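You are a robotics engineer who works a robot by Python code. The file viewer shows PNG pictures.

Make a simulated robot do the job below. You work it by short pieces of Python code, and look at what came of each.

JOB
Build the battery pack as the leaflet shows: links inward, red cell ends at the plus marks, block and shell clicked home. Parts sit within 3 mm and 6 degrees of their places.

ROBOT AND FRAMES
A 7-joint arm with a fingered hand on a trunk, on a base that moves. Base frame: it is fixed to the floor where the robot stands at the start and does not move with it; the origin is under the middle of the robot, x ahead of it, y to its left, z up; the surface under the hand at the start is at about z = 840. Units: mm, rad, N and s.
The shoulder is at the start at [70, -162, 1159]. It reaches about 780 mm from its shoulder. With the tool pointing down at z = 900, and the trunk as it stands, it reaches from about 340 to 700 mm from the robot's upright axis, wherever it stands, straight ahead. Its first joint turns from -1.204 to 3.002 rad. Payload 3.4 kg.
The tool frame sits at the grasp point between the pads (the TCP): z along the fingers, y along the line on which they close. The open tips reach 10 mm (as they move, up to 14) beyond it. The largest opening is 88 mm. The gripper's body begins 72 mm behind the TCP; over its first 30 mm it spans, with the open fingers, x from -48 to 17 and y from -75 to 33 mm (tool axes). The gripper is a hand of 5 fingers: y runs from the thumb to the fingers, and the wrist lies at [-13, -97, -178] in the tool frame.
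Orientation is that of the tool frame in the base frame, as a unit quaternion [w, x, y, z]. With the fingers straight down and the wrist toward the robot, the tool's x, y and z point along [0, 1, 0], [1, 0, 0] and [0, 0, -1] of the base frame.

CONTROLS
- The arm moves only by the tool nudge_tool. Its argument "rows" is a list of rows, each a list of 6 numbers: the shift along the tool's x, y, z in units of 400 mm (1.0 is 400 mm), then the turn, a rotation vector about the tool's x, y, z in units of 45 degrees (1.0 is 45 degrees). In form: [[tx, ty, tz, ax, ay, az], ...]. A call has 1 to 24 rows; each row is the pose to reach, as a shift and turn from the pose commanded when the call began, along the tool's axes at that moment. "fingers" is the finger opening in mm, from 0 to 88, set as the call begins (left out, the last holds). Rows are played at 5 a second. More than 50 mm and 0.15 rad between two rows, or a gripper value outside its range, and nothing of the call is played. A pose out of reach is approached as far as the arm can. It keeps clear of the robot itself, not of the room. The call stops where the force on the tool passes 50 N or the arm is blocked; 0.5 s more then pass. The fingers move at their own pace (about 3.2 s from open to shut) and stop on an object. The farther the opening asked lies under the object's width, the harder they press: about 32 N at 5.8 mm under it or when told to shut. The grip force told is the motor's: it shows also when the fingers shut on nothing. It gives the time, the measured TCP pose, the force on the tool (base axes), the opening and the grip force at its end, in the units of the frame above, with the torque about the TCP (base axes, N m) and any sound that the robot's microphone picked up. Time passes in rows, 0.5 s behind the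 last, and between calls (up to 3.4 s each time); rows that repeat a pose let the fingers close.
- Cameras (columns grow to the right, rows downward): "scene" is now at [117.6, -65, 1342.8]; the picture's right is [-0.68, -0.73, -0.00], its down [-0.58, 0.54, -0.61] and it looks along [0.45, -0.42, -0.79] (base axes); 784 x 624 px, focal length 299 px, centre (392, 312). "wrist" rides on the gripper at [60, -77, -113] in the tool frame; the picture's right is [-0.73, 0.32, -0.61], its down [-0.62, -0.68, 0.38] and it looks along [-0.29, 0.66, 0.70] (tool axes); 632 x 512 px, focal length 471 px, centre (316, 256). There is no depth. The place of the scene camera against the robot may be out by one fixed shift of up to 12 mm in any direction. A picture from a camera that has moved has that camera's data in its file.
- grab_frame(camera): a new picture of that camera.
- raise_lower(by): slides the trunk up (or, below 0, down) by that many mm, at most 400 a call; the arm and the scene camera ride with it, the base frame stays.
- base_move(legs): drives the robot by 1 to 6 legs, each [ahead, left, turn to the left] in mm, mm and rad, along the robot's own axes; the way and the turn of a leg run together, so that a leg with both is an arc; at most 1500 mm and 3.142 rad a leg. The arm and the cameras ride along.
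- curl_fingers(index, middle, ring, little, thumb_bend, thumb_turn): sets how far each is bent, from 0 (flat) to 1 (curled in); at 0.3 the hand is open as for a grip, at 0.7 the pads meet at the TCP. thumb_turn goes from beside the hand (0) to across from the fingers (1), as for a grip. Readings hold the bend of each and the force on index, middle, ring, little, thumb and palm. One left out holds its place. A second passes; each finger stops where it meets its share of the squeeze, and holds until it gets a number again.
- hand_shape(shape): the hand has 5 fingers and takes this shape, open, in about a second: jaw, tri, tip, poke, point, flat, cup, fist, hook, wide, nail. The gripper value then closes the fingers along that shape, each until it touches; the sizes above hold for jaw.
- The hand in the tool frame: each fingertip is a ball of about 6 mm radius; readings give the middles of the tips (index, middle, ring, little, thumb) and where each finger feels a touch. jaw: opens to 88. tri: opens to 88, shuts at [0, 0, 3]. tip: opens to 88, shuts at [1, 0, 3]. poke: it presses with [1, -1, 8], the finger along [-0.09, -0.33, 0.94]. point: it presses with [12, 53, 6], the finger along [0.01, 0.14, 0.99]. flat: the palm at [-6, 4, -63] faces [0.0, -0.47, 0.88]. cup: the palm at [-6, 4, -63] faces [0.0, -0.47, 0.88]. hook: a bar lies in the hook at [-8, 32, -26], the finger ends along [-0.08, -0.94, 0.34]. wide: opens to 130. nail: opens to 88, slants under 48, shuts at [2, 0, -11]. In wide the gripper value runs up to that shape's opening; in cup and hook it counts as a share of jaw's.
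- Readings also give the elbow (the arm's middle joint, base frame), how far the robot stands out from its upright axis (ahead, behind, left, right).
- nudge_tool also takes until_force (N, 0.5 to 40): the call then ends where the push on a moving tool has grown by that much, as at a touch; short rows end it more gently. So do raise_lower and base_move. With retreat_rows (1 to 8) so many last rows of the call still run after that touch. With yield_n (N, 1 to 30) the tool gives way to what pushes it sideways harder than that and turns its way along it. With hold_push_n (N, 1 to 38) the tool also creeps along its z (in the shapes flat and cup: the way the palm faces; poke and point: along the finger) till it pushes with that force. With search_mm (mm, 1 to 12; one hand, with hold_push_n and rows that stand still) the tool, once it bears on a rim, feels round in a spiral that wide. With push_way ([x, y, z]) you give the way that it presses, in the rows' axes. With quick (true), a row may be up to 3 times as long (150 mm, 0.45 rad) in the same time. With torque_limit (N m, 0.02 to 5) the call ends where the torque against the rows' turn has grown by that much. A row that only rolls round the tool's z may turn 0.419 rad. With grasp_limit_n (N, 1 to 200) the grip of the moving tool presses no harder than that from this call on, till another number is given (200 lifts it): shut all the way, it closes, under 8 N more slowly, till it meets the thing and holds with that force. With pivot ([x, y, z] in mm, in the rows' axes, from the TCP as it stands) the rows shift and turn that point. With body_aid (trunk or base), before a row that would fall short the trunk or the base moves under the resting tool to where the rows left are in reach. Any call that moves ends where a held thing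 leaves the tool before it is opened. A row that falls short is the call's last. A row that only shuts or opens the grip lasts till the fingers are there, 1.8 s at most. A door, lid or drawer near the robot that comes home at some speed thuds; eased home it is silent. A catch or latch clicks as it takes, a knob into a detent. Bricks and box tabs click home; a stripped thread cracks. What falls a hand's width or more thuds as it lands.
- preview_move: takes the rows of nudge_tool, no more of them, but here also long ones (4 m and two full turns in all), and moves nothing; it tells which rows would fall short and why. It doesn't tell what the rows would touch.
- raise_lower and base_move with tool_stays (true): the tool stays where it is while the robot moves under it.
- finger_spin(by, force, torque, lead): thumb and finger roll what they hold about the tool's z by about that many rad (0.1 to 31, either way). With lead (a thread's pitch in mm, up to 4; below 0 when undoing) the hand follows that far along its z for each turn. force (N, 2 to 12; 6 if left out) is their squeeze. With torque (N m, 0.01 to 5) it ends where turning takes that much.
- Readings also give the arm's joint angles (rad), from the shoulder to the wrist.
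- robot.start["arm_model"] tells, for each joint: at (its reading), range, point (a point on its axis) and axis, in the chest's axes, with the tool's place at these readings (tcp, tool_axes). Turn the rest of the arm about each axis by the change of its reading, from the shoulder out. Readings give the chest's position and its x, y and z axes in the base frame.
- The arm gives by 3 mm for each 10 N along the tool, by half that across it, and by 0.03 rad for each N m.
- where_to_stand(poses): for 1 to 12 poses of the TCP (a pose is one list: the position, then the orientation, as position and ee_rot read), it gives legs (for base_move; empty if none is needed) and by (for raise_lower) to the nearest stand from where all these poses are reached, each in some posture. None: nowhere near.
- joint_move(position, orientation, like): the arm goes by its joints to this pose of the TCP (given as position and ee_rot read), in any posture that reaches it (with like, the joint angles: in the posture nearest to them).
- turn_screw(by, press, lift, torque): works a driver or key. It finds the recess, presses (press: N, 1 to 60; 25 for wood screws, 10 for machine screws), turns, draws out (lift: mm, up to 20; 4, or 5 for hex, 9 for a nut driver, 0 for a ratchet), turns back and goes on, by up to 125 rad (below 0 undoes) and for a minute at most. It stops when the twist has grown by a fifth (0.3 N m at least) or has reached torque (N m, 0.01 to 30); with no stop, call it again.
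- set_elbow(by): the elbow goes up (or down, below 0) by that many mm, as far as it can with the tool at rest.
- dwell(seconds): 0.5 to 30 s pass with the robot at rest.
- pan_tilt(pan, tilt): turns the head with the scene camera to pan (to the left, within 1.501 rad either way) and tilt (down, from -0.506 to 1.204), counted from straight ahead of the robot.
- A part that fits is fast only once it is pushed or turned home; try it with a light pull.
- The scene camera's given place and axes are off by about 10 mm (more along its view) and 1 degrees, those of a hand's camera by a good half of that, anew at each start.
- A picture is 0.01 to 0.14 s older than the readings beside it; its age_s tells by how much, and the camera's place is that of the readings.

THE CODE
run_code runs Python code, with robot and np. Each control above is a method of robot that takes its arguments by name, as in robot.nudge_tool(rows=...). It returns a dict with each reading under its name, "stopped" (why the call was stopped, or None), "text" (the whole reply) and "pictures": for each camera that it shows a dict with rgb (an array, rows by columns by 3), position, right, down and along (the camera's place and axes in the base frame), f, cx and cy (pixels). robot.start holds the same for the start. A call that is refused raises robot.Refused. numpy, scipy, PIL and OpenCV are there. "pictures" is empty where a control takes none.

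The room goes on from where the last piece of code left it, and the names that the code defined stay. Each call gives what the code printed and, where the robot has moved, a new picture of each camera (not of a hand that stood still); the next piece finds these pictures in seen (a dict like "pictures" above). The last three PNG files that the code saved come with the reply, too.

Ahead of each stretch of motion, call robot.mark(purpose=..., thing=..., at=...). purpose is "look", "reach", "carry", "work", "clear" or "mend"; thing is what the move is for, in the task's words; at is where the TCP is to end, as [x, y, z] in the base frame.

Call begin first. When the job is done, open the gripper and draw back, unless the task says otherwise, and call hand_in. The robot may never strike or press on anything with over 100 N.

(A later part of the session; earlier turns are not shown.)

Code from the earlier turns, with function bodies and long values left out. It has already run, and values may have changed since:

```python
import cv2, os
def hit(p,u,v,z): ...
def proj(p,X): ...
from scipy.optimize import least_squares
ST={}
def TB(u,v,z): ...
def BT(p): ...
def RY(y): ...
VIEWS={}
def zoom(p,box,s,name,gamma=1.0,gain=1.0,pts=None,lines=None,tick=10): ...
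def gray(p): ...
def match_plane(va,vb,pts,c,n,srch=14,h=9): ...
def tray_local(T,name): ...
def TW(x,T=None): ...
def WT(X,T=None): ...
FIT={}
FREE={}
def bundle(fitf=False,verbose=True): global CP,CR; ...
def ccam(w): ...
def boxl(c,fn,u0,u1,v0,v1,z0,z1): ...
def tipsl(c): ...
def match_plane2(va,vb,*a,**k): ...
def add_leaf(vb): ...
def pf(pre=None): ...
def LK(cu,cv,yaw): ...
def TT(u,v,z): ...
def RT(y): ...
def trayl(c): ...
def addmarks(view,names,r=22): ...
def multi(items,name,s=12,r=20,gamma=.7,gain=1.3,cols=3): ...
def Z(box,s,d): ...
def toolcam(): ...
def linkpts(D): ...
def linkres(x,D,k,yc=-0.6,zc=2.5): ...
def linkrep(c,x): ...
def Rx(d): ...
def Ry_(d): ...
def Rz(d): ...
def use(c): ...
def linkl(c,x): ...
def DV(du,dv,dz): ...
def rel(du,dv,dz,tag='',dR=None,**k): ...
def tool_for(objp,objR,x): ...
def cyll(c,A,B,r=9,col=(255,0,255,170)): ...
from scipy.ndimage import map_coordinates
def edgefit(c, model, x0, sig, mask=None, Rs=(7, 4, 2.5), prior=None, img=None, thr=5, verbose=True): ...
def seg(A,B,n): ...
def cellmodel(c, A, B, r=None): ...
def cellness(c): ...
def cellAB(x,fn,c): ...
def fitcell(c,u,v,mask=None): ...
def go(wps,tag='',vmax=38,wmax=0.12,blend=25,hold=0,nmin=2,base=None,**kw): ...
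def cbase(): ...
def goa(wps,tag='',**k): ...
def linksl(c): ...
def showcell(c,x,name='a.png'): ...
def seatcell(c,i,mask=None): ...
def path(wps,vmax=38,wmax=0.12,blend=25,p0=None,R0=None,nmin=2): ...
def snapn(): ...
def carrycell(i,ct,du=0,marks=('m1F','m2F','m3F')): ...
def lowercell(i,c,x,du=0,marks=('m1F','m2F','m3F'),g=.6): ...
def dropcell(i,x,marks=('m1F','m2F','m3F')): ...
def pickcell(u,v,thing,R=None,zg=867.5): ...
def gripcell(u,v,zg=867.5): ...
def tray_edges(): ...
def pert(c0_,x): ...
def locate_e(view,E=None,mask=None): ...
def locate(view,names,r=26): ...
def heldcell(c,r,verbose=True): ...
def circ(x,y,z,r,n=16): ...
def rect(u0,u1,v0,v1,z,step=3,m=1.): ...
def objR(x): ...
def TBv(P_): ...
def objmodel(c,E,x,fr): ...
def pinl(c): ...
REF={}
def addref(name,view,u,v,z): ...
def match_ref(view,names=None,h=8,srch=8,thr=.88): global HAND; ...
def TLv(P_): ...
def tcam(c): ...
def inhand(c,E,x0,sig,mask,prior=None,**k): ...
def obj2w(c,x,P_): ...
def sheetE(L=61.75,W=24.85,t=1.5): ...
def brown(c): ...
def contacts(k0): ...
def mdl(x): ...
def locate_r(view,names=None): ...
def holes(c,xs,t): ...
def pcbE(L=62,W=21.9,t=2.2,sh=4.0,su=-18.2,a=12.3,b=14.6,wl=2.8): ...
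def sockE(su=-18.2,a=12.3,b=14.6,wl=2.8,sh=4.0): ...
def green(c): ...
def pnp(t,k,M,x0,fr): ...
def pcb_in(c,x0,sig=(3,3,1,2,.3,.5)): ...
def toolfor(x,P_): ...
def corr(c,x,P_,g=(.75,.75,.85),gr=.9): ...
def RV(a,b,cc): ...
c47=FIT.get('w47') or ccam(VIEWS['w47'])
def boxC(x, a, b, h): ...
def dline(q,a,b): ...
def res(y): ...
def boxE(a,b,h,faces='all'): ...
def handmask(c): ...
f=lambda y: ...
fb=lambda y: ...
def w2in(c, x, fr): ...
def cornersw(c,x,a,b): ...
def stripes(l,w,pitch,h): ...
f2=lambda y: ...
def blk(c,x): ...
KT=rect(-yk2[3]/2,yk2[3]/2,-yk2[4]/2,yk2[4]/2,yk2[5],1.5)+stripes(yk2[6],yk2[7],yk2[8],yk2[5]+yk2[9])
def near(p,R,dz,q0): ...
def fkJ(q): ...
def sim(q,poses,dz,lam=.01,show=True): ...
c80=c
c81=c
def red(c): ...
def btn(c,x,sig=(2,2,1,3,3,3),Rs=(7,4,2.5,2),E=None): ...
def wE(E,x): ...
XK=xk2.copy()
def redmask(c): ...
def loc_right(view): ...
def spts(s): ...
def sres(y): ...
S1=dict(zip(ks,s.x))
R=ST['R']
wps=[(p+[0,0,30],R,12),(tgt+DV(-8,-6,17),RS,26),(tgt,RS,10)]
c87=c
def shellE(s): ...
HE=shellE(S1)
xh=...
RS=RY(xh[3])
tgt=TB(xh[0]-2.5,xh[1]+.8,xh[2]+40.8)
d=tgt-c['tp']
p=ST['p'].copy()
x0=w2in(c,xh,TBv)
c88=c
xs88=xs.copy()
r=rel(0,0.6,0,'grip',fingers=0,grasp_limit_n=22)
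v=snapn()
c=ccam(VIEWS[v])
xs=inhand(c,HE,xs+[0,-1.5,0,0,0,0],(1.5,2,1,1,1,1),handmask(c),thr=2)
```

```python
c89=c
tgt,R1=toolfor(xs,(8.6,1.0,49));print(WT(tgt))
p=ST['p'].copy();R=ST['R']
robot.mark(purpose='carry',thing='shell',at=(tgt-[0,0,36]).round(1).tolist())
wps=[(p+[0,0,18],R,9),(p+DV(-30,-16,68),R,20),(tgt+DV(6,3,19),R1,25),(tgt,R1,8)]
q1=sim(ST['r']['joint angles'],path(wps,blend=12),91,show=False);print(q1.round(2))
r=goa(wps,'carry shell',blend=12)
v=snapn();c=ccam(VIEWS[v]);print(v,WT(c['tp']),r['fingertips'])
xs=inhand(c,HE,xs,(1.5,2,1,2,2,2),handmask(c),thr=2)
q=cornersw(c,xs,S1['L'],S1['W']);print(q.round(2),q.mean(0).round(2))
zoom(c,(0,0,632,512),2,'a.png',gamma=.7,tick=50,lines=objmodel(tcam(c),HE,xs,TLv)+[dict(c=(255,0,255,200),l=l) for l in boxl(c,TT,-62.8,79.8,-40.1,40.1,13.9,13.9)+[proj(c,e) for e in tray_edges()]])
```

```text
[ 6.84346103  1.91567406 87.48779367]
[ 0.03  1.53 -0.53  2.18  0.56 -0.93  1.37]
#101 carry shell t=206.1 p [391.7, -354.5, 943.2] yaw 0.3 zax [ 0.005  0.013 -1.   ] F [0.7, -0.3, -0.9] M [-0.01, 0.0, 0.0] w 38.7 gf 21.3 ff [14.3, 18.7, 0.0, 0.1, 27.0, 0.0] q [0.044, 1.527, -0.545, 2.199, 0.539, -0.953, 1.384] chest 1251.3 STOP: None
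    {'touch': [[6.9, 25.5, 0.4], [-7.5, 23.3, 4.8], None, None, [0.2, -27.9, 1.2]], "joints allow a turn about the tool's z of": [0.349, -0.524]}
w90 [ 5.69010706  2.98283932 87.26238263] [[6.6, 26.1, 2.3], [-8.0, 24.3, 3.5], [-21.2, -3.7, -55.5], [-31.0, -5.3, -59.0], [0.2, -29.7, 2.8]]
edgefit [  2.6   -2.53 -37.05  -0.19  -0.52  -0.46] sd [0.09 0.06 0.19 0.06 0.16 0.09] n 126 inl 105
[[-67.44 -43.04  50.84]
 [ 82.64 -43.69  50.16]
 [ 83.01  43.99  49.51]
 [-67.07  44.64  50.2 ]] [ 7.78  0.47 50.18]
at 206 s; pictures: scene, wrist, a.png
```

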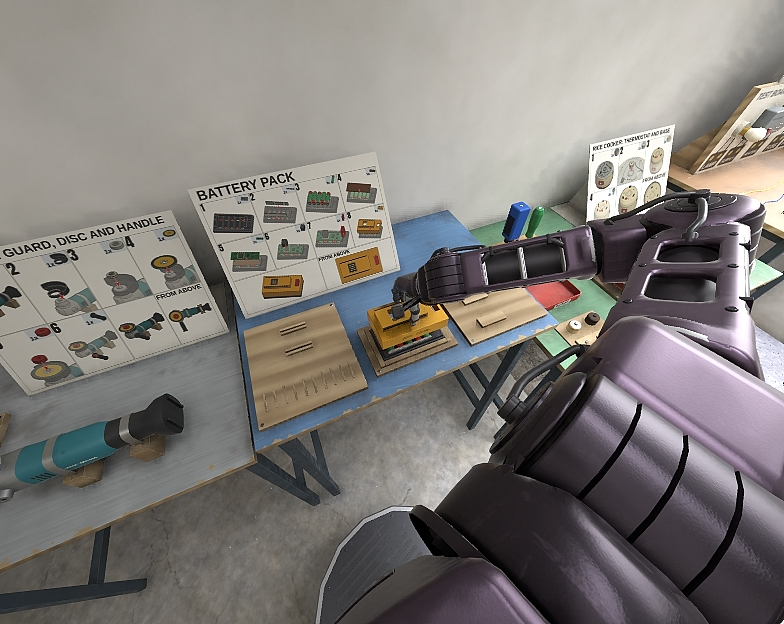

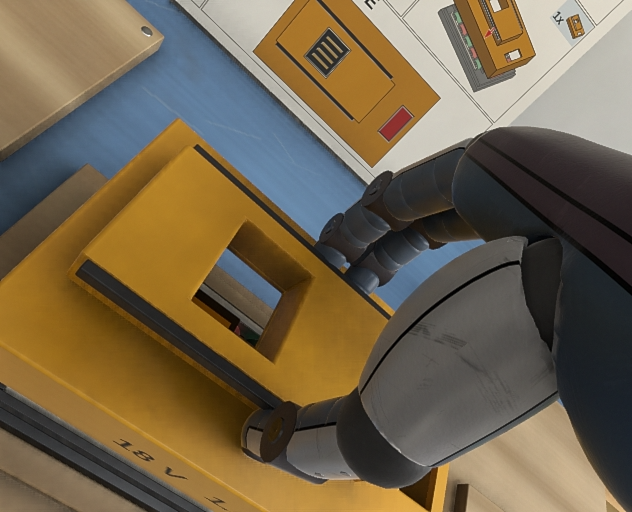

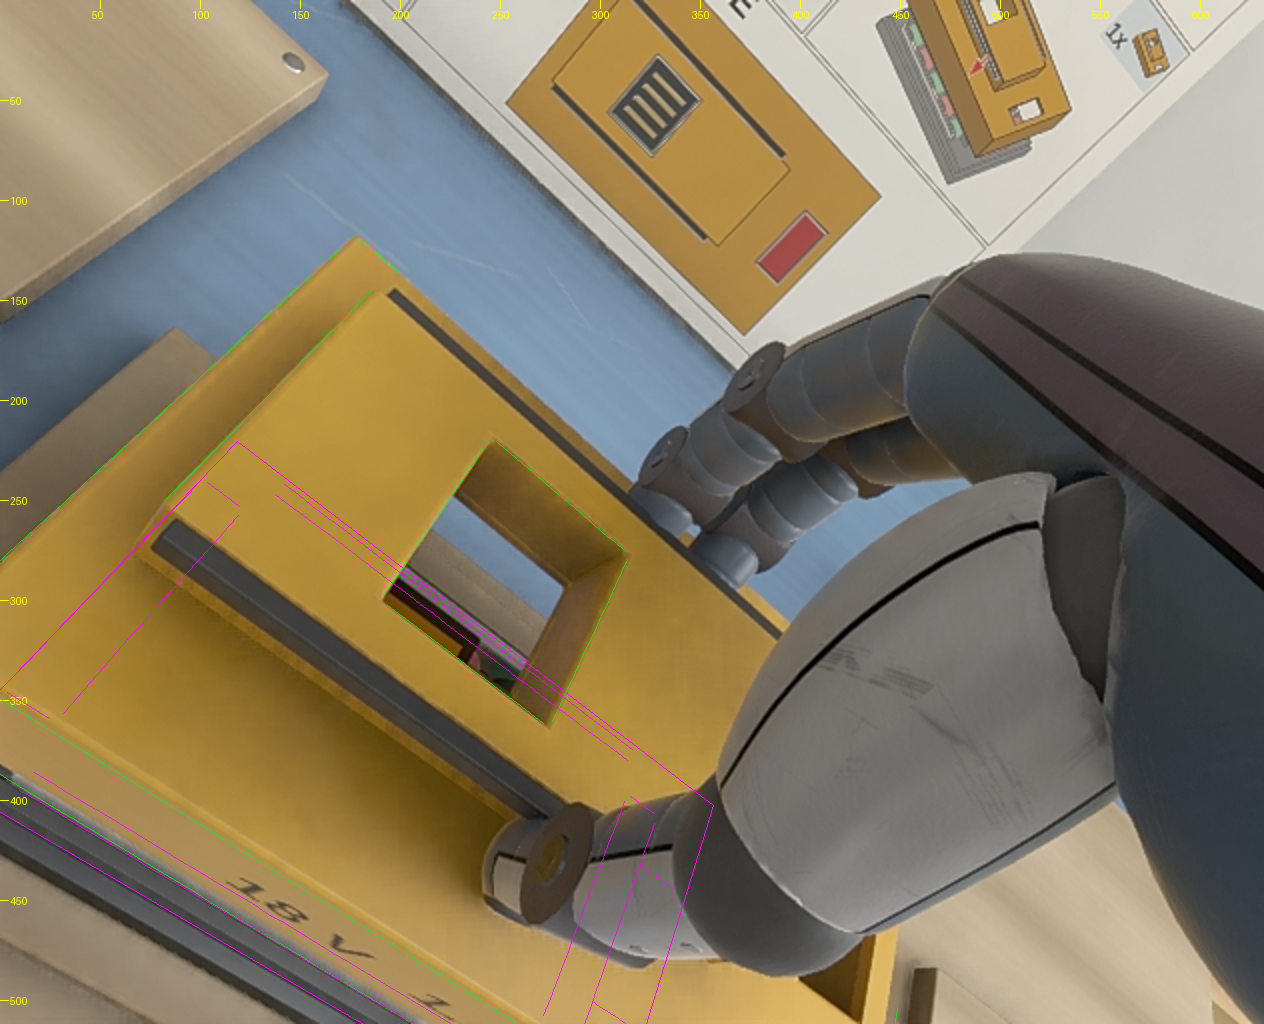

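```python
def shellE2(s):
    L,W,H=s['L']/2,s['W']/2,s['H']
    E=[seg((-L+1,-W,0),(L-1,-W,0),50),seg((-L,-W+1,H),(-L,W-1,H),30),seg((-L,-W,1),(-L,-W,H-1),12),seg((-L+1,W,H),(-L+8,W,H),10),seg((L,-W+1,H),(L,-8,H),14)]
    E+=[seg(e[0],e[-1],12) for e in rect(s['w0'],s['w1'],-s['ww'],s['ww'],s['th'])]
    E+=[seg((-60,-s['tw'],s['r1']),(-8,-s['tw'],s['r1']),20),seg((-60,-s['rw'],s['r0']),(-8,-s['rw'],s['r0']),20),seg((-60,s['tw'],s['th']),(-14,s['tw'],s['th']),20),seg((-60,s['rw'],s['r1']),(-14,s['rw'],s['r1']),20)]
    return E
# multi-view edge fit of the shell's shape
def edgeobs(c,Ls,R,mask,thr=3):
    im=cv2.GaussianBlur((255*(c['rgb']/255.)**.8).astype(np.float32),(0,0),.7)
    Pp=np.vstack(Ls);T=np.vstack([np.gradient(l,axis=0) for l in Ls]);N=np.stack([-T[:,1],T[:,0]],1);N/=np.linalg.norm(N,axis=1)[:,None]+1e-9
    t=np.arange(-R-.5,R+.51,.25);Q=Pp[:,None]+t[None,:,None]*N[:,None]
    vv=np.stack([map_coordinates(im[...,k],[Q[...,1]-.5,Q[...,0]-.5],order=3,mode='nearest') for k in range(3)],-1)
    g=np.linalg.norm(vv[:,4:]-vv[:,:-4],axis=-1);tt=t[2:-2];j=(g*(1-.25*(tt/R)**2)).argmax(1);gm=g[np.arange(len(j)),j]
    ok=(gm>thr)&(j>0)&(j<len(tt)-1)&(Pp[:,0]>3)&(Pp[:,1]>3)&(Pp[:,0]<629)&(Pp[:,1]<509)
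    ok&=mask[np.clip(Pp[:,1].astype(int),0,511),np.clip(Pp[:,0].astype(int),0,631)]==0
    return Pp+tt[j][:,None]*N,N,ok
def hm2(c):
    m=handmask(c);t=tcam(c)
    for i in(0,1):
        q=proj(t,c['tips'][i]);cv2.line(m,(int(q[0]),int(q[1])),(380+25*i,195+30*i),1,56)
    cv2.fillPoly(m,[np.array([(360,175),(460,125),(520,230),(430,245)])],1)
    return m
S2=dict(S1,rw=25.4,r0=39,r1=42.5);S2.update(x=248.6,yaw=-.5)
k2=['x','y','yaw','L','W','H','tw','th','w0','w1','ww','rw','r0','r1']
vs=[c80,c81,c87,c88,c47];mks=[hm2(cc) for cc in vs]
def smodel(y,i):
    s=dict(S2,**dict(zip(k2,y)));x=np.array([s['x'],s['y'],851.7,s['yaw'],0,0]);E=shellE2(s)
    return objmodel(pert(vs[i],y[len(k2)+6*i:len(k2)+6*i+6]),E,x,TBv)
y=np.r_[[S2[k] for k in k2],np.zeros(30)];y0=y.copy();sg=np.r_[np.ones(len(k2))*2,np.tile([.9,.9,.6,2.5,2.5,4],5)]
# start each view near its own fit
for i in range(5):
    def fi(d):
        yy=y.copy();yy[len(k2)+6*i:len(k2)+6*i+6]=d;return smodel(yy,i)[:9]
    y[len(k2)+6*i:len(k2)+6*i+6]=edgefit(vs[i],fi,np.r_[2.9,.9,0,0,0,0] if i==4 else np.zeros(6),np.array([1,1,.5,2,2,5]),mask=mks[i],Rs=(5,3),thr=3)
for Rr in(3,2,1.5):
    obs=[edgeobs(vs[i],smodel(y,i),Rr,mks[i]) for i in range(5)]
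    def ff(y):
        e=np.concatenate([((np.vstack(smodel(y,i))-E_)*N).sum(1)[ok] for i,(E_,N,ok) in enumerate(obs)])/(.4*Rr);return np.r_[np.sign(e)*np.sqrt(np.log1p(e*e))*.6,(y-y0)/sg]
    y=least_squares(ff,y).x
S2.update(dict(zip(k2,y)));print({k:round(float(S2[k]),2) for k in k2});print(y[len(k2):].reshape(-1,6).round(1))
HE2=shellE2(S2)
for cc,x_ in((c88,xs88),(c89,xs88+[0,-1,1,0,0,0]),(c,xs)): xs2=inhand(cc,HE2,x_,(1.5,2,1.5,2,2,2),hm2(cc),thr=2,Rs=(3,2,1.5))
zoom(c,(0,100,480,512),2.7,'a.png',gamma=.7,tick=50,lines=objmodel(tcam(c),HE2,xs2,TLv))
zoom(c88,(0,100,480,512),2.7,'b.png',gamma=.7,tick=50,lines=smodel(y,3))
cl=locate_r(v,['Tnest'])
q=cornersw(cl,xs2,S2['L'],S2['W']);print(q.round(2),q.mean(0).round(2))
```

```text
edgefit [ 0.07 -0.1  -0.34  0.36  0.5   3.75] sd [0.15 0.25 0.21 1.58 1.69 1.81] n 138 inl 137
edgefit [-1.52 -0.38  0.28  0.25 -0.46  5.23] sd [0.22 0.3  0.24 1.64 1.65 2.34] n 93 inl 92
edgefit [0.26 0.61 0.16 0.13 2.08 3.88] sd [0.09 0.08 0.15 1.84 1.51 1.44] n 107 inl 104
edgefit [-0.01  0.91  0.43  0.03  2.11  4.52] sd [0.07 0.05 0.13 1.82 1.38 1.28] n 108 inl 94
edgefit [  3.47   1.39  -0.23  -0.02  -0.22 -10.01] sd [0.3  0.35 0.3  1.67 1.4  2.03] n 122 inl 108
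{'x': 249.25, 'y': 144.58, 'yaw': -0.69, 'L': 150.29, 'W': 87.04, 'H': 28.73, 'tw': 22.91, 'th': 44.04, 'w0': -40.2, 'w1': -13.03, 'ww': 16.09, 'rw': 25.88, 'r0': 39.1, 'r1': 43.31}
[[-0.4 -0.2 -0.2 -1.2 -0.7  1.1]
 [-1.6 -0.4  0.1 -1.  -1.7  1.6]
 [ 0.1  0.  -0.2 -0.1  0.6  2.4]
 [-0.1  0.4  0.1 -0.4  1.   3. ]
 [ 2.2  0.3  0.2  1.  -1.1 -4.2]]
edgefit [  2.71   0.17 -40.17  -0.36  -0.22   0.14] sd [0.05 0.04 0.09 0.04 0.09 0.03] n 180 inl 180
edgefit [  2.4   -1.1  -38.28  -0.21  -0.65   0.13] sd [0.05 0.03 0.09 0.04 0.09 0.03] n 170 inl 169
edgefit [  2.54  -2.85 -37.11  -0.49  -0.33  -0.7 ] sd [0.05 0.05 0.09 0.05 0.09 0.04] n 160 inl 148
matched w90 ['Tnest']
leaf w90 6
locate w90 [-0.62  0.16 -0.24 -0.79  2.21  0.01] res 0.37 tcp [ 5.74  2.35 87.02]
[[-67.72 -43.34  50.95]
 [ 82.55 -44.77  49.99]
 [ 83.37  42.26  48.82]
 [-66.91  43.68  49.78]] [ 7.82 -0.54 49.88]
at 206 s; pictures: a.png, b.png
```

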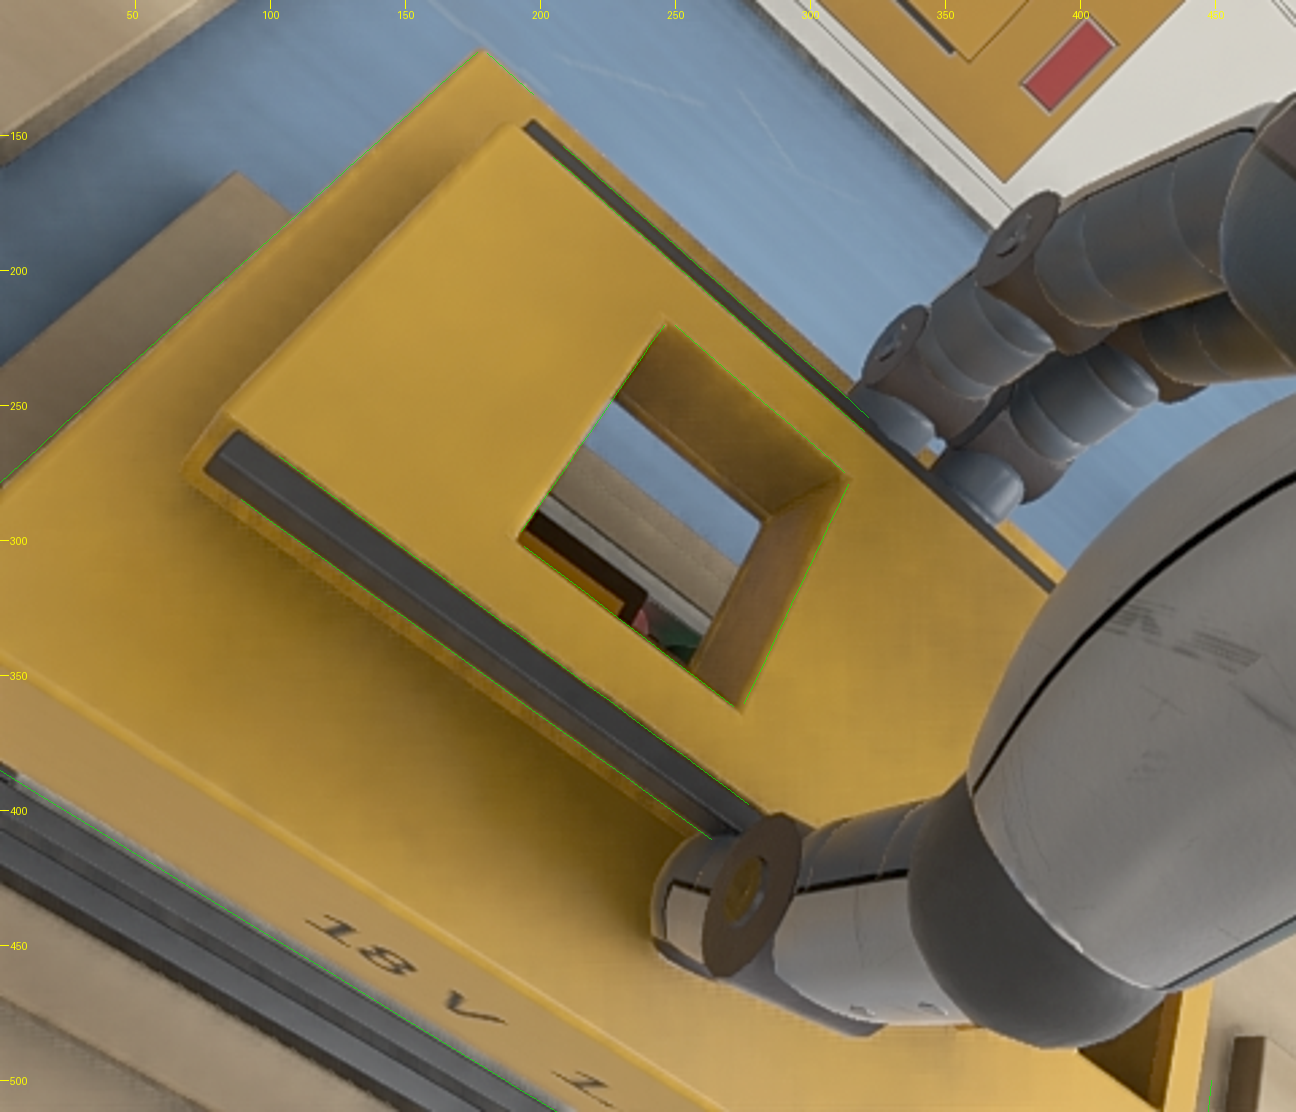

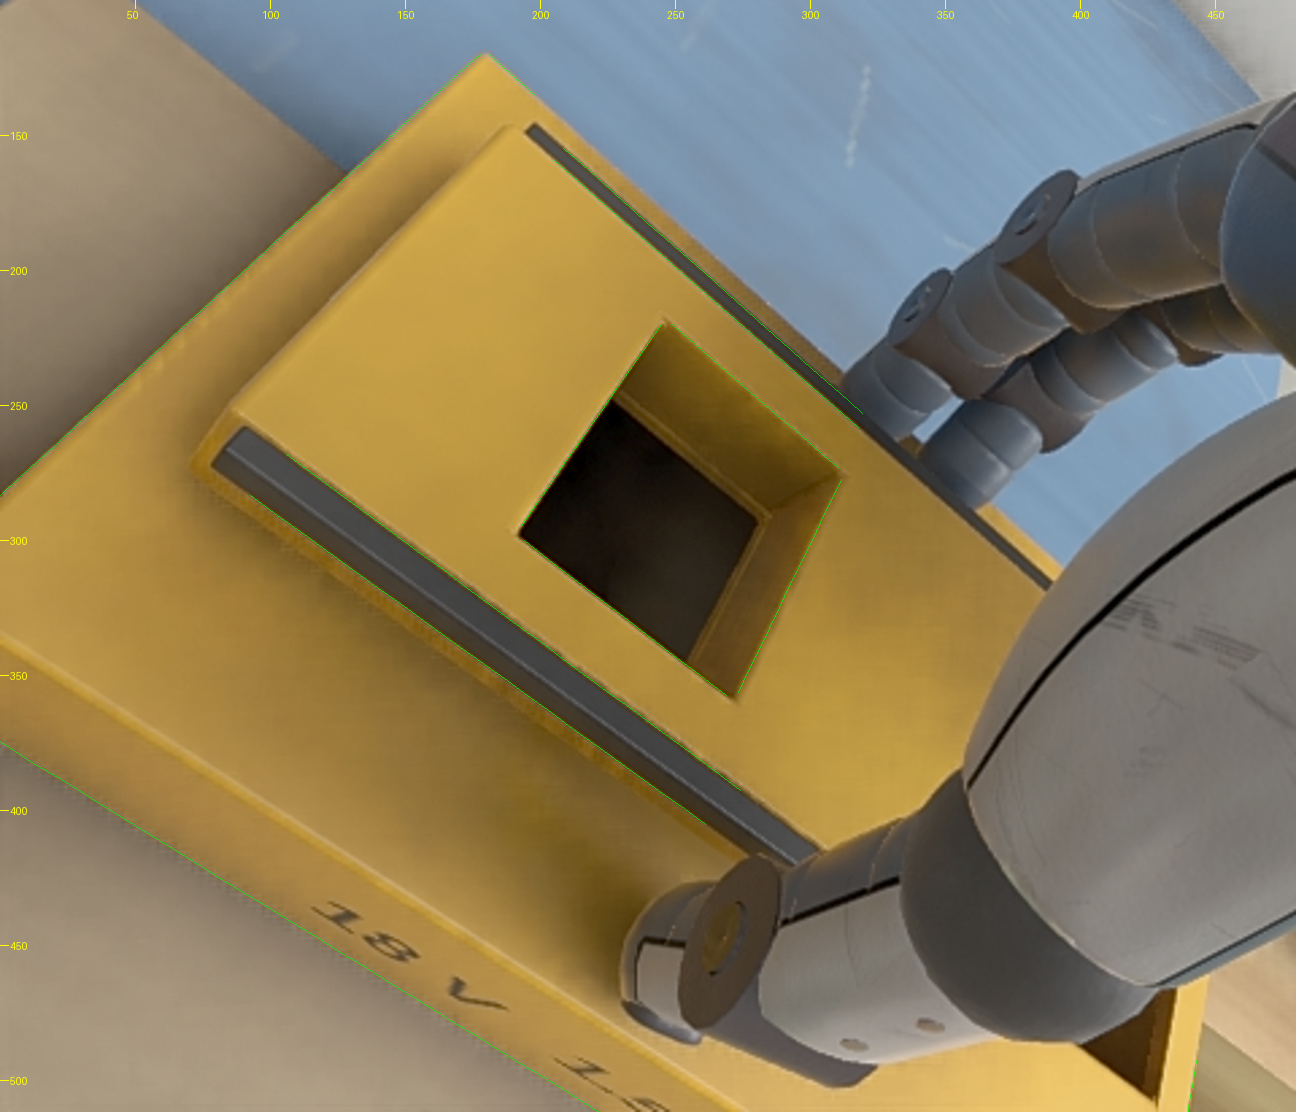

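```python
def yel(c): a=c['rgb'].astype(np.float32);return a[...,0]-a[...,2]
def shl(c,x,Rs=(3,2,1.5)): return inhand(c,HE2,x,(1.5,2,1.5,2,2,2),hm2(c),thr=3,Rs=Rs,img=yel(c))
xr=shl(c88,xs88)
xs=shl(c,xs)
q=cornersw(cl,xs,S2['L'],S2['W']);print(q.round(2),q.mean(0).round(2))
pt,Rt=corr(cl,xs,(8.5,0,26),g=(.7,.7,.97))
p=ST['p'].copy()
r=go([(np.r_[pt[:2],p[2]-5],Rt,4),(pt,Rt,4.5)],'lower',blend=0,until_force=3)
v=snapn();c=locate_r(v,['Tnest','Tchip']);xs=shl(c,xs)
q=cornersw(c,xs,S2['L'],S2['W']);print(q.round(2),q.mean(0).round(2))
BE=wE(KT,XK)+[TW(seg((-62.8,-40.1,13.9),(79.8,-40.1,13.9),40))]
zoom(c,(0,60,480,512),2.6,'a.png',gamma=.6,tick=50,lines=objmodel(tcam(c),HE2,xs,TLv)+[dict(c=(255,0,255,200),l=proj(c,e)) for e in BE])
```

```text
edgefit [  2.84   0.18 -40.06  -0.35  -0.36   0.21] sd [0.04 0.03 0.09 0.03 0.08 0.03] n 177 inl 174
edgefit [  2.5   -1.47 -38.18  -0.18  -0.2    0.07] sd [0.04 0.03 0.08 0.04 0.08 0.03] n 168 inl 166
[[-67.54 -42.38  49.46]
 [ 82.74 -42.99  48.17]
 [ 83.09  44.05  48.17]
 [-67.19  44.66  49.47]] [ 7.78  0.84 48.82]
corr [  0.27  -0.59 -22.15] [-0.   -0.45  0.21]
#102 lower t=207.8 p [390.7, -354.9, 920.8] yaw 0.4 zax [-0.001  0.009 -1.   ] F [-0.1, 0.4, -0.1] M [0.0, -0.01, 0.01] w 38.7 gf 21.7 ff [14.4, 18.7, 0.0, 0.0, 26.9, 0.0] q [0.03, 1.464, -0.564, 2.161, 0.482, -0.955, 1.372] chest 1251.3 STOP: None
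    {'touch': [[7.9, 23.9, 0.9], [-8.1, 23.9, 4.1], None, None, [0.4, -28.1, 0.9]], "joints allow a turn about the tool's z of": [0.349, -0.524]}
matched w91 ['Tnest']
leaf w91 3
locate w91 [ 0.1   0.08  0.46 -0.66 -1.94 -0.03] res 0.19 tcp [ 5.73  1.83 64.55]
edgefit [  2.48  -1.54 -38.1   -0.26  -0.2    0.05] sd [0.04 0.03 0.08 0.04 0.08 0.03] n 168 inl 168
[[-67.44 -42.92  26.81]
 [ 82.85 -43.73  26.23]
 [ 83.31  43.31  26.08]
 [-66.97  44.11  26.66]] [ 7.94  0.19 26.44]
at 208 s; pictures: scene, wrist, a.png
```

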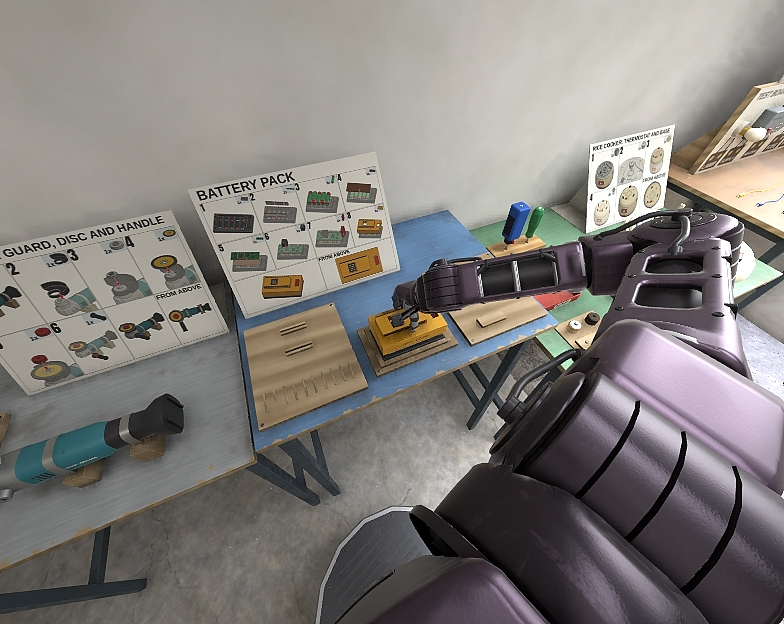

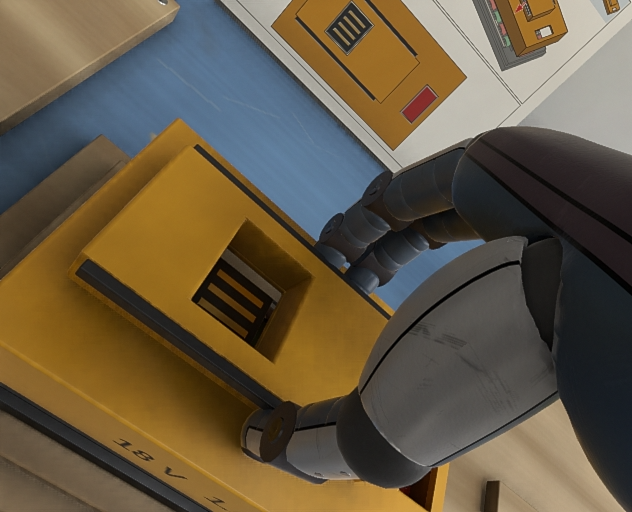

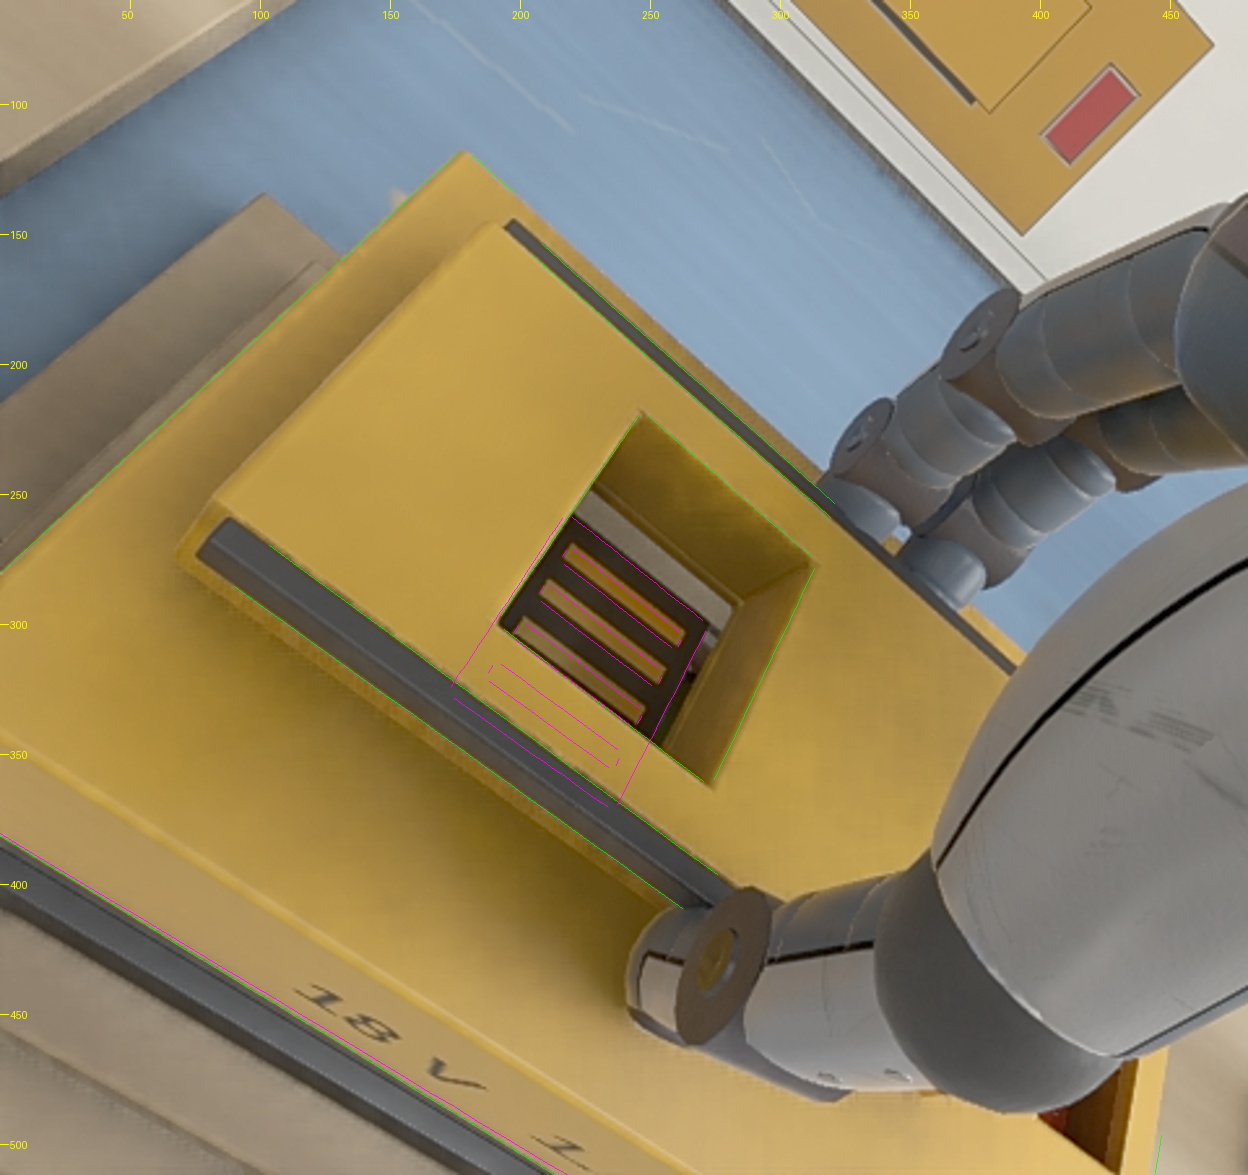

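```python
fv=[FIT[n] for n in('w74','w79','w69','w84','w4','w64')]
def flange(y): return [TW(seg((-64,y[0],y[1]),(82,y[0],y[1]),50)),TW(seg((-64,-40.1,y[1]),(78,-40.1,y[1]),50)),TW(seg((-64,y[2],y[3]),(82,y[2]+y[4],y[3]),50))]
cc=FIT['w74']
print([WT(hit(cc,*uv,TT(0,0,9.5)[2])).round(2) for uv in[(32.5,402),(150,474),(52,400)]],[WT(hit(cc,*uv,TT(0,0,4)[2])).round(2) for uv in[(26,408),(190,510)]])
cc=FIT['w84']
print([WT(hit(cc,*uv,TT(0,0,9.5)[2])).round(2) for uv in[(2,397),(190,510),(2,382.5),(200,503.5)]],[WT(hit(cc,*uv,TT(0,0,4)[2])).round(2) for uv in[(2,405.5),(176,510)]])
def prof(c,z,us,vr=(-49,-39)):
    g=cv2.GaussianBlur(c['rgb'].astype(np.float32),(0,0),.5);vv=np.arange(vr[0],vr[1],.1);out=[]
    for u0,u1 in us:
        U,V=np.meshgrid(np.arange(u0,u1,.3),vv);q=proj(c,TW(np.stack([U.ravel(),V.ravel(),U.ravel()*0+z],1)))
        out.append(np.stack([map_coordinates(g[...,k],[q[:,1]-.5,q[:,0]-.5],order=3,mode='nearest').reshape(U.shape).mean(1) for k in range(3)],1))
    return vv,out
def vedges(c,us):
    o=[]
    vv,P_=prof(c,4,us,(-46.5,-42.5));a=[vv[np.argmin(np.gradient(p_[:,0]))] for p_ in P_]
    vv,P_=prof(c,9.5,us,(-45,-42));b=[vv[np.argmax(np.gradient(p_[:,2]))] for p_ in P_]
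    print('nest',np.round(a,2),'flange',np.round(b,2))
US=[(-52,-40),(-35,-20),(-15,0),(0,12),(14,24)]
for n in('w74','w73','w79','w90',v): print(n,end=' ');vedges(FIT[n],US)
for n in('w83','w84'): print(n,end=' ');vedges(FIT[n],[(14,24),(30,45),(50,70)])
```

```text
[array([-66.72, -44.05,   9.5 ]), array([-28.59, -43.95,   9.5 ]), array([-63.11, -41.17,   9.5 ])] [array([-66.78, -44.86,   4.  ]), array([-10.13, -45.32,   4.  ])]
[array([ 15.28, -44.  ,   9.5 ]), array([ 78.76, -43.72,   9.5 ]), array([ 12.82, -41.1 ,   9.5 ]), array([ 80.86, -40.78,   9.5 ])] [array([ 16.91, -44.65,   4.  ]), array([ 76.92, -44.62,   4.  ])]
w74 nest [-45.  -45.  -45.  -46.5 -46.5] flange [-44.4 -44.4 -44.4 -42.1 -43.8]
w73 nest [-45.  -45.1 -45.1 -42.8 -42.6] flange [-44.4 -44.4 -44.5 -42.1 -43.5]
w79 nest [-45.1 -45.1 -42.7 -45.  -42.6] flange [-44.3 -44.3 -44.3 -42.1 -45. ]
w90 nest [-44.4 -44.4 -44.4 -44.4 -46.5] flange [-43.4 -43.4 -43.4 -43.4 -43.4]
w91 nest [-44.4 -44.4 -44.4 -44.4 -44.3] flange [-43.5 -43.5 -43.5 -43.5 -43.5]
w83 nest [-45.  -44.9 -44.9] flange [-44.2 -44.1 -44.1]
w84 nest [-44.7 -44.7 -44.7] flange [-43.9 -43.9 -43.9]
at 208 s; pictures: none, as the robot has not moved
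```

```python
p=ST['p'].copy();R=RV(0,-.2,.28)@ST['R']
r=go([(p+DV(.4,0,-2),R,2),(p+DV(.4,0,-11),R,3),(p+DV(.4,0,-17),R,1.5)],'seat',blend=0,until_force=3.5)
v=snapn();c=locate_r(v,['Tnest','Tfr1']);xs=shl(c,xs,(5,3,2,1.5))
q=cornersw(c,xs,S2['L'],S2['W']);print(q.round(2),q.mean(0).round(2));vedges(c,US)
zoom(c,(0,60,480,512),2.6,'a.png',gamma=.6,tick=50,lines=objmodel(tcam(c),HE2,xs,TLv)+[dict(c=(255,0,255,200),l=proj(c,e)) for e in BE])
```

```text
#103 seat t=210.1 p [390.8, -355.3, 904.4] yaw 0.7 zax [-0.001  0.009 -1.   ] F [-0.5, -0.7, -0.8] M [-0.01, 0.03, 0.02] w 38.7 gf 21.7 ff [14.7, 19.0, 0.0, 0.1, 26.8, 0.1] q [0.016, 1.424, -0.579, 2.121, 0.442, -0.93, 1.36] chest 1251.3 STOP: None
    {'touch': [[8.0, 25.0, 1.1], [-8.3, 23.7, 3.1], None, None, [0.9, -28.5, 0.6]], "joints allow a turn about the tool's z of": [0.349, -0.524]}
matched w92 ['Tnest']
leaf w92 2
locate w92 [-0.09  0.01  0.22 -1.16 -1.13  0.37] res 0.14 tcp [ 6.37  2.01 47.86]
edgefit [  2.47  -1.57 -38.1   -0.53  -0.31   0.04] sd [0.04 0.03 0.08 0.04 0.08 0.03] n 168 inl 168
[[-66.65 -43.     9.95]
 [ 83.63 -43.36   9.76]
 [ 83.84  43.67   9.54]
 [-66.45  44.03   9.73]] [8.59 0.33 9.75]
nest [-44.3 -44.3 -44.3 -44.4 -44.3] flange [-43.  -43.  -43.7 -43.7 -43.1]
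at 210 s; pictures: scene, wrist, a.png
```

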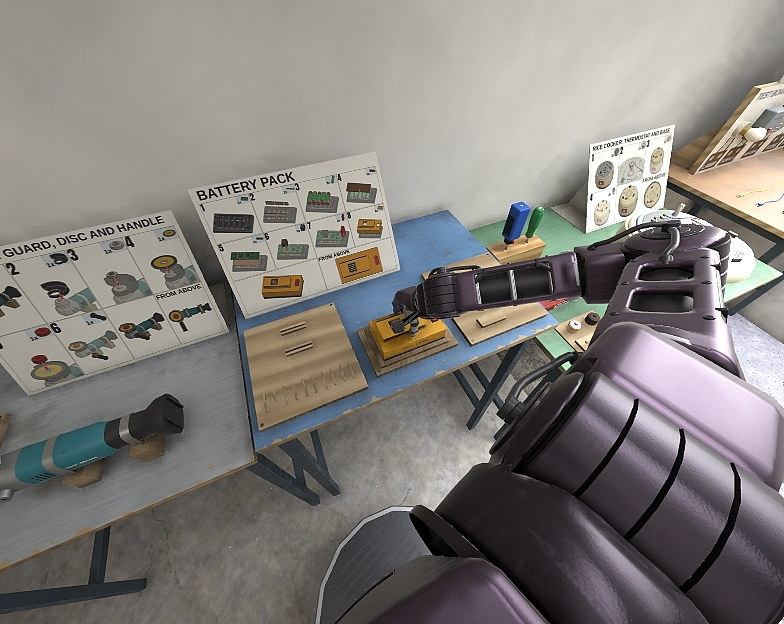

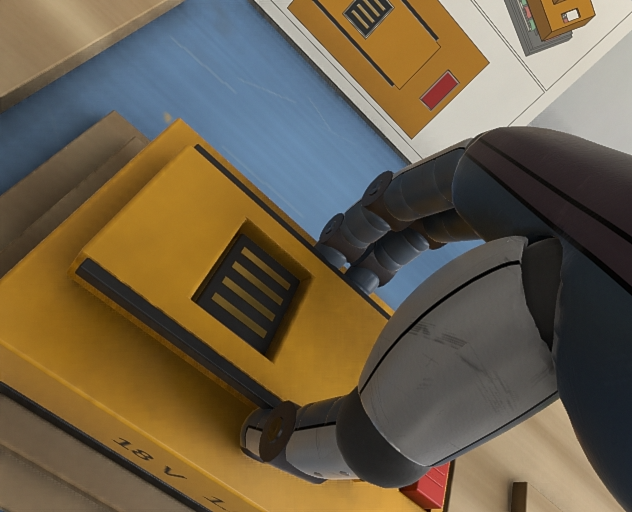

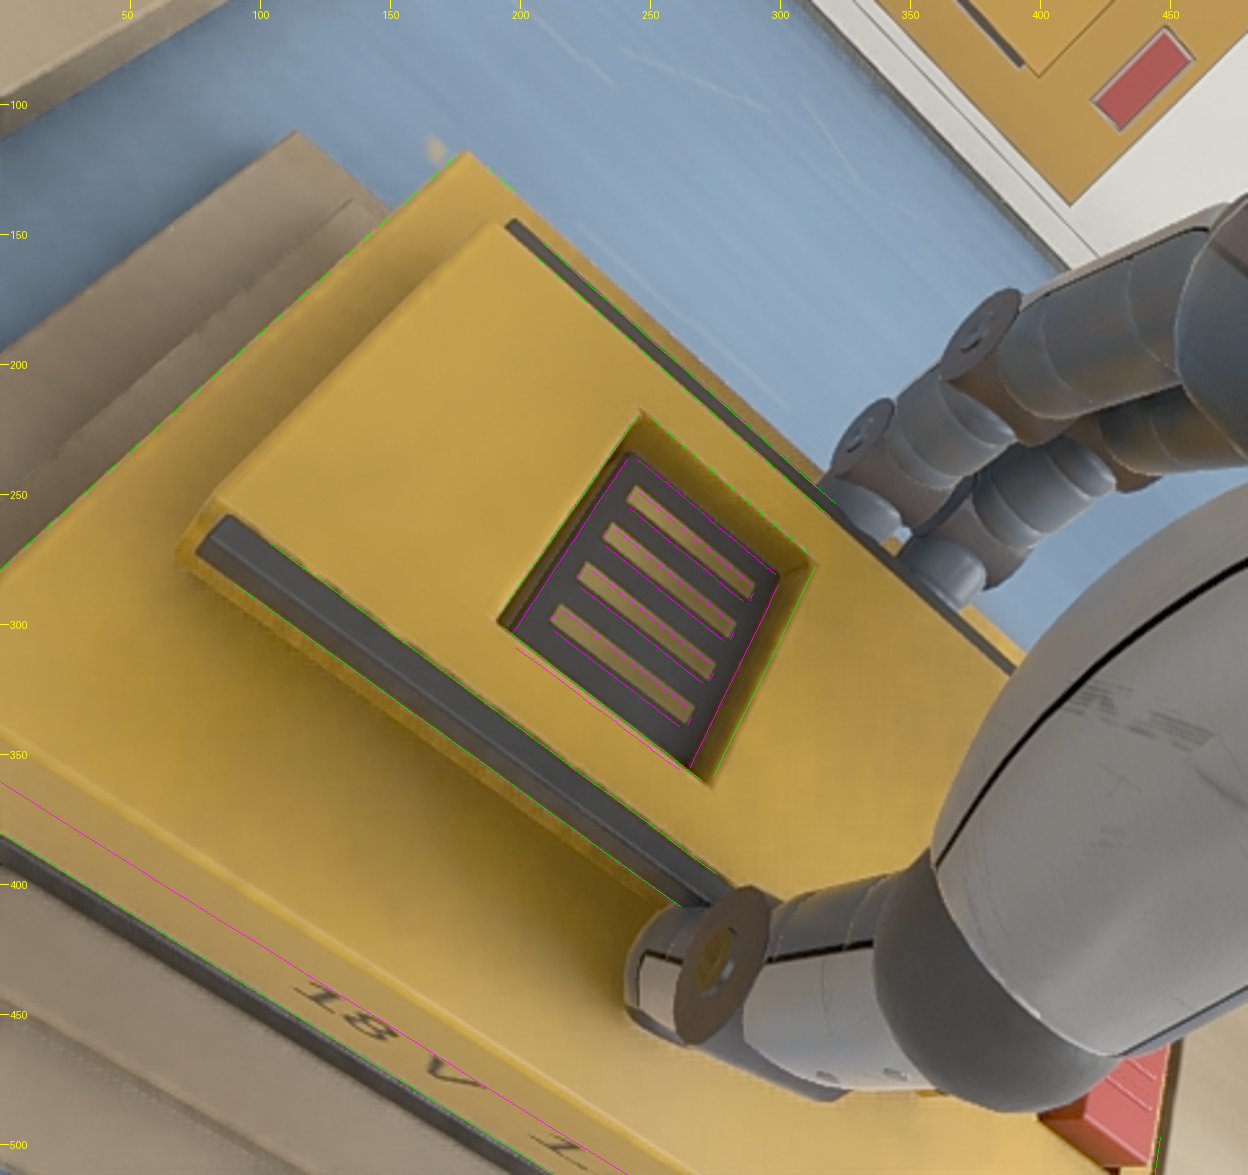

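```python
p=ST['p'].copy();R=ST['R']
robot.mark(purpose='work',thing='shell',at=(p-[0,0,3]).round(1).tolist())
r=go([(p+DV(0,-.3,-13),R,1.6)],'press',blend=0,until_force=28)
v=snapn();c=locate_r(v,['Tnest','Tfr1','Tchip']);xs=shl(c,xs+[0,0,1.5,0,0,0],(8,5,3,2,1.5))
q=cornersw(c,xs,S2['L'],S2['W']);print(q.round(2),q.mean(0).round(2));vedges(c,US);print(r['fingertips'])
zoom(c,(0,60,480,512),2.6,'a.png',gamma=.6,tick=50,lines=objmodel(tcam(c),HE2,xs,TLv)+[dict(c=(255,0,255,200),l=proj(c,e)) for e in BE])
```

```text
#104 press t=212.4 p [391.0, -355.2, 900.7] yaw 0.8 zax [ 0.003  0.002 -1.   ] F [-0.3, -2.6, 20.9] M [0.17, 0.29, -0.02] w 38.8 gf 21.9 ff [18.5, 19.9, 0.1, 0.0, 40.7, 0.0] q [0.019, 1.405, -0.581, 2.105, 0.431, -0.932, 1.344] chest 1251.4 STOP: None
    {'touch': [[7.8, 25.0, 3.9], [-8.2, 24.7, 4.3], None, None, [2.1, -30.9, 4.1]], "joints allow a turn about the tool's z of": [0.524, -0.524], 'heard': 'snap'}
matched w93 ['Tnest']
leaf w93 2
locate w93 [ 0.7   0.34  0.39  0.66 -0.87  0.74] res 0.15 tcp [ 6.03  2.34 44.95]
edgefit [  2.69  -2.07 -37.99  -0.58  -0.52   0.01] sd [0.04 0.03 0.08 0.04 0.07 0.03] n 170 inl 170
[[-66.63 -42.94   6.39]
 [ 83.65 -43.27   7.22]
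 [ 83.84  43.76   7.5 ]
 [-66.44  44.1    6.67]] [8.6  0.41 6.95]
nest [-44.4 -44.4 -44.5 -44.5 -46.5] flange [-43.7 -43.7 -43.7 -43.7 -43.7]
[[6.6, 26.1, 2.3], [-8.0, 24.3, 3.5], [-21.2, -3.7, -55.5], [-31.0, -5.3, -59.0], [-0.5, -30.4, 3.2]]
at 212 s; pictures: scene, wrist, a.png
```

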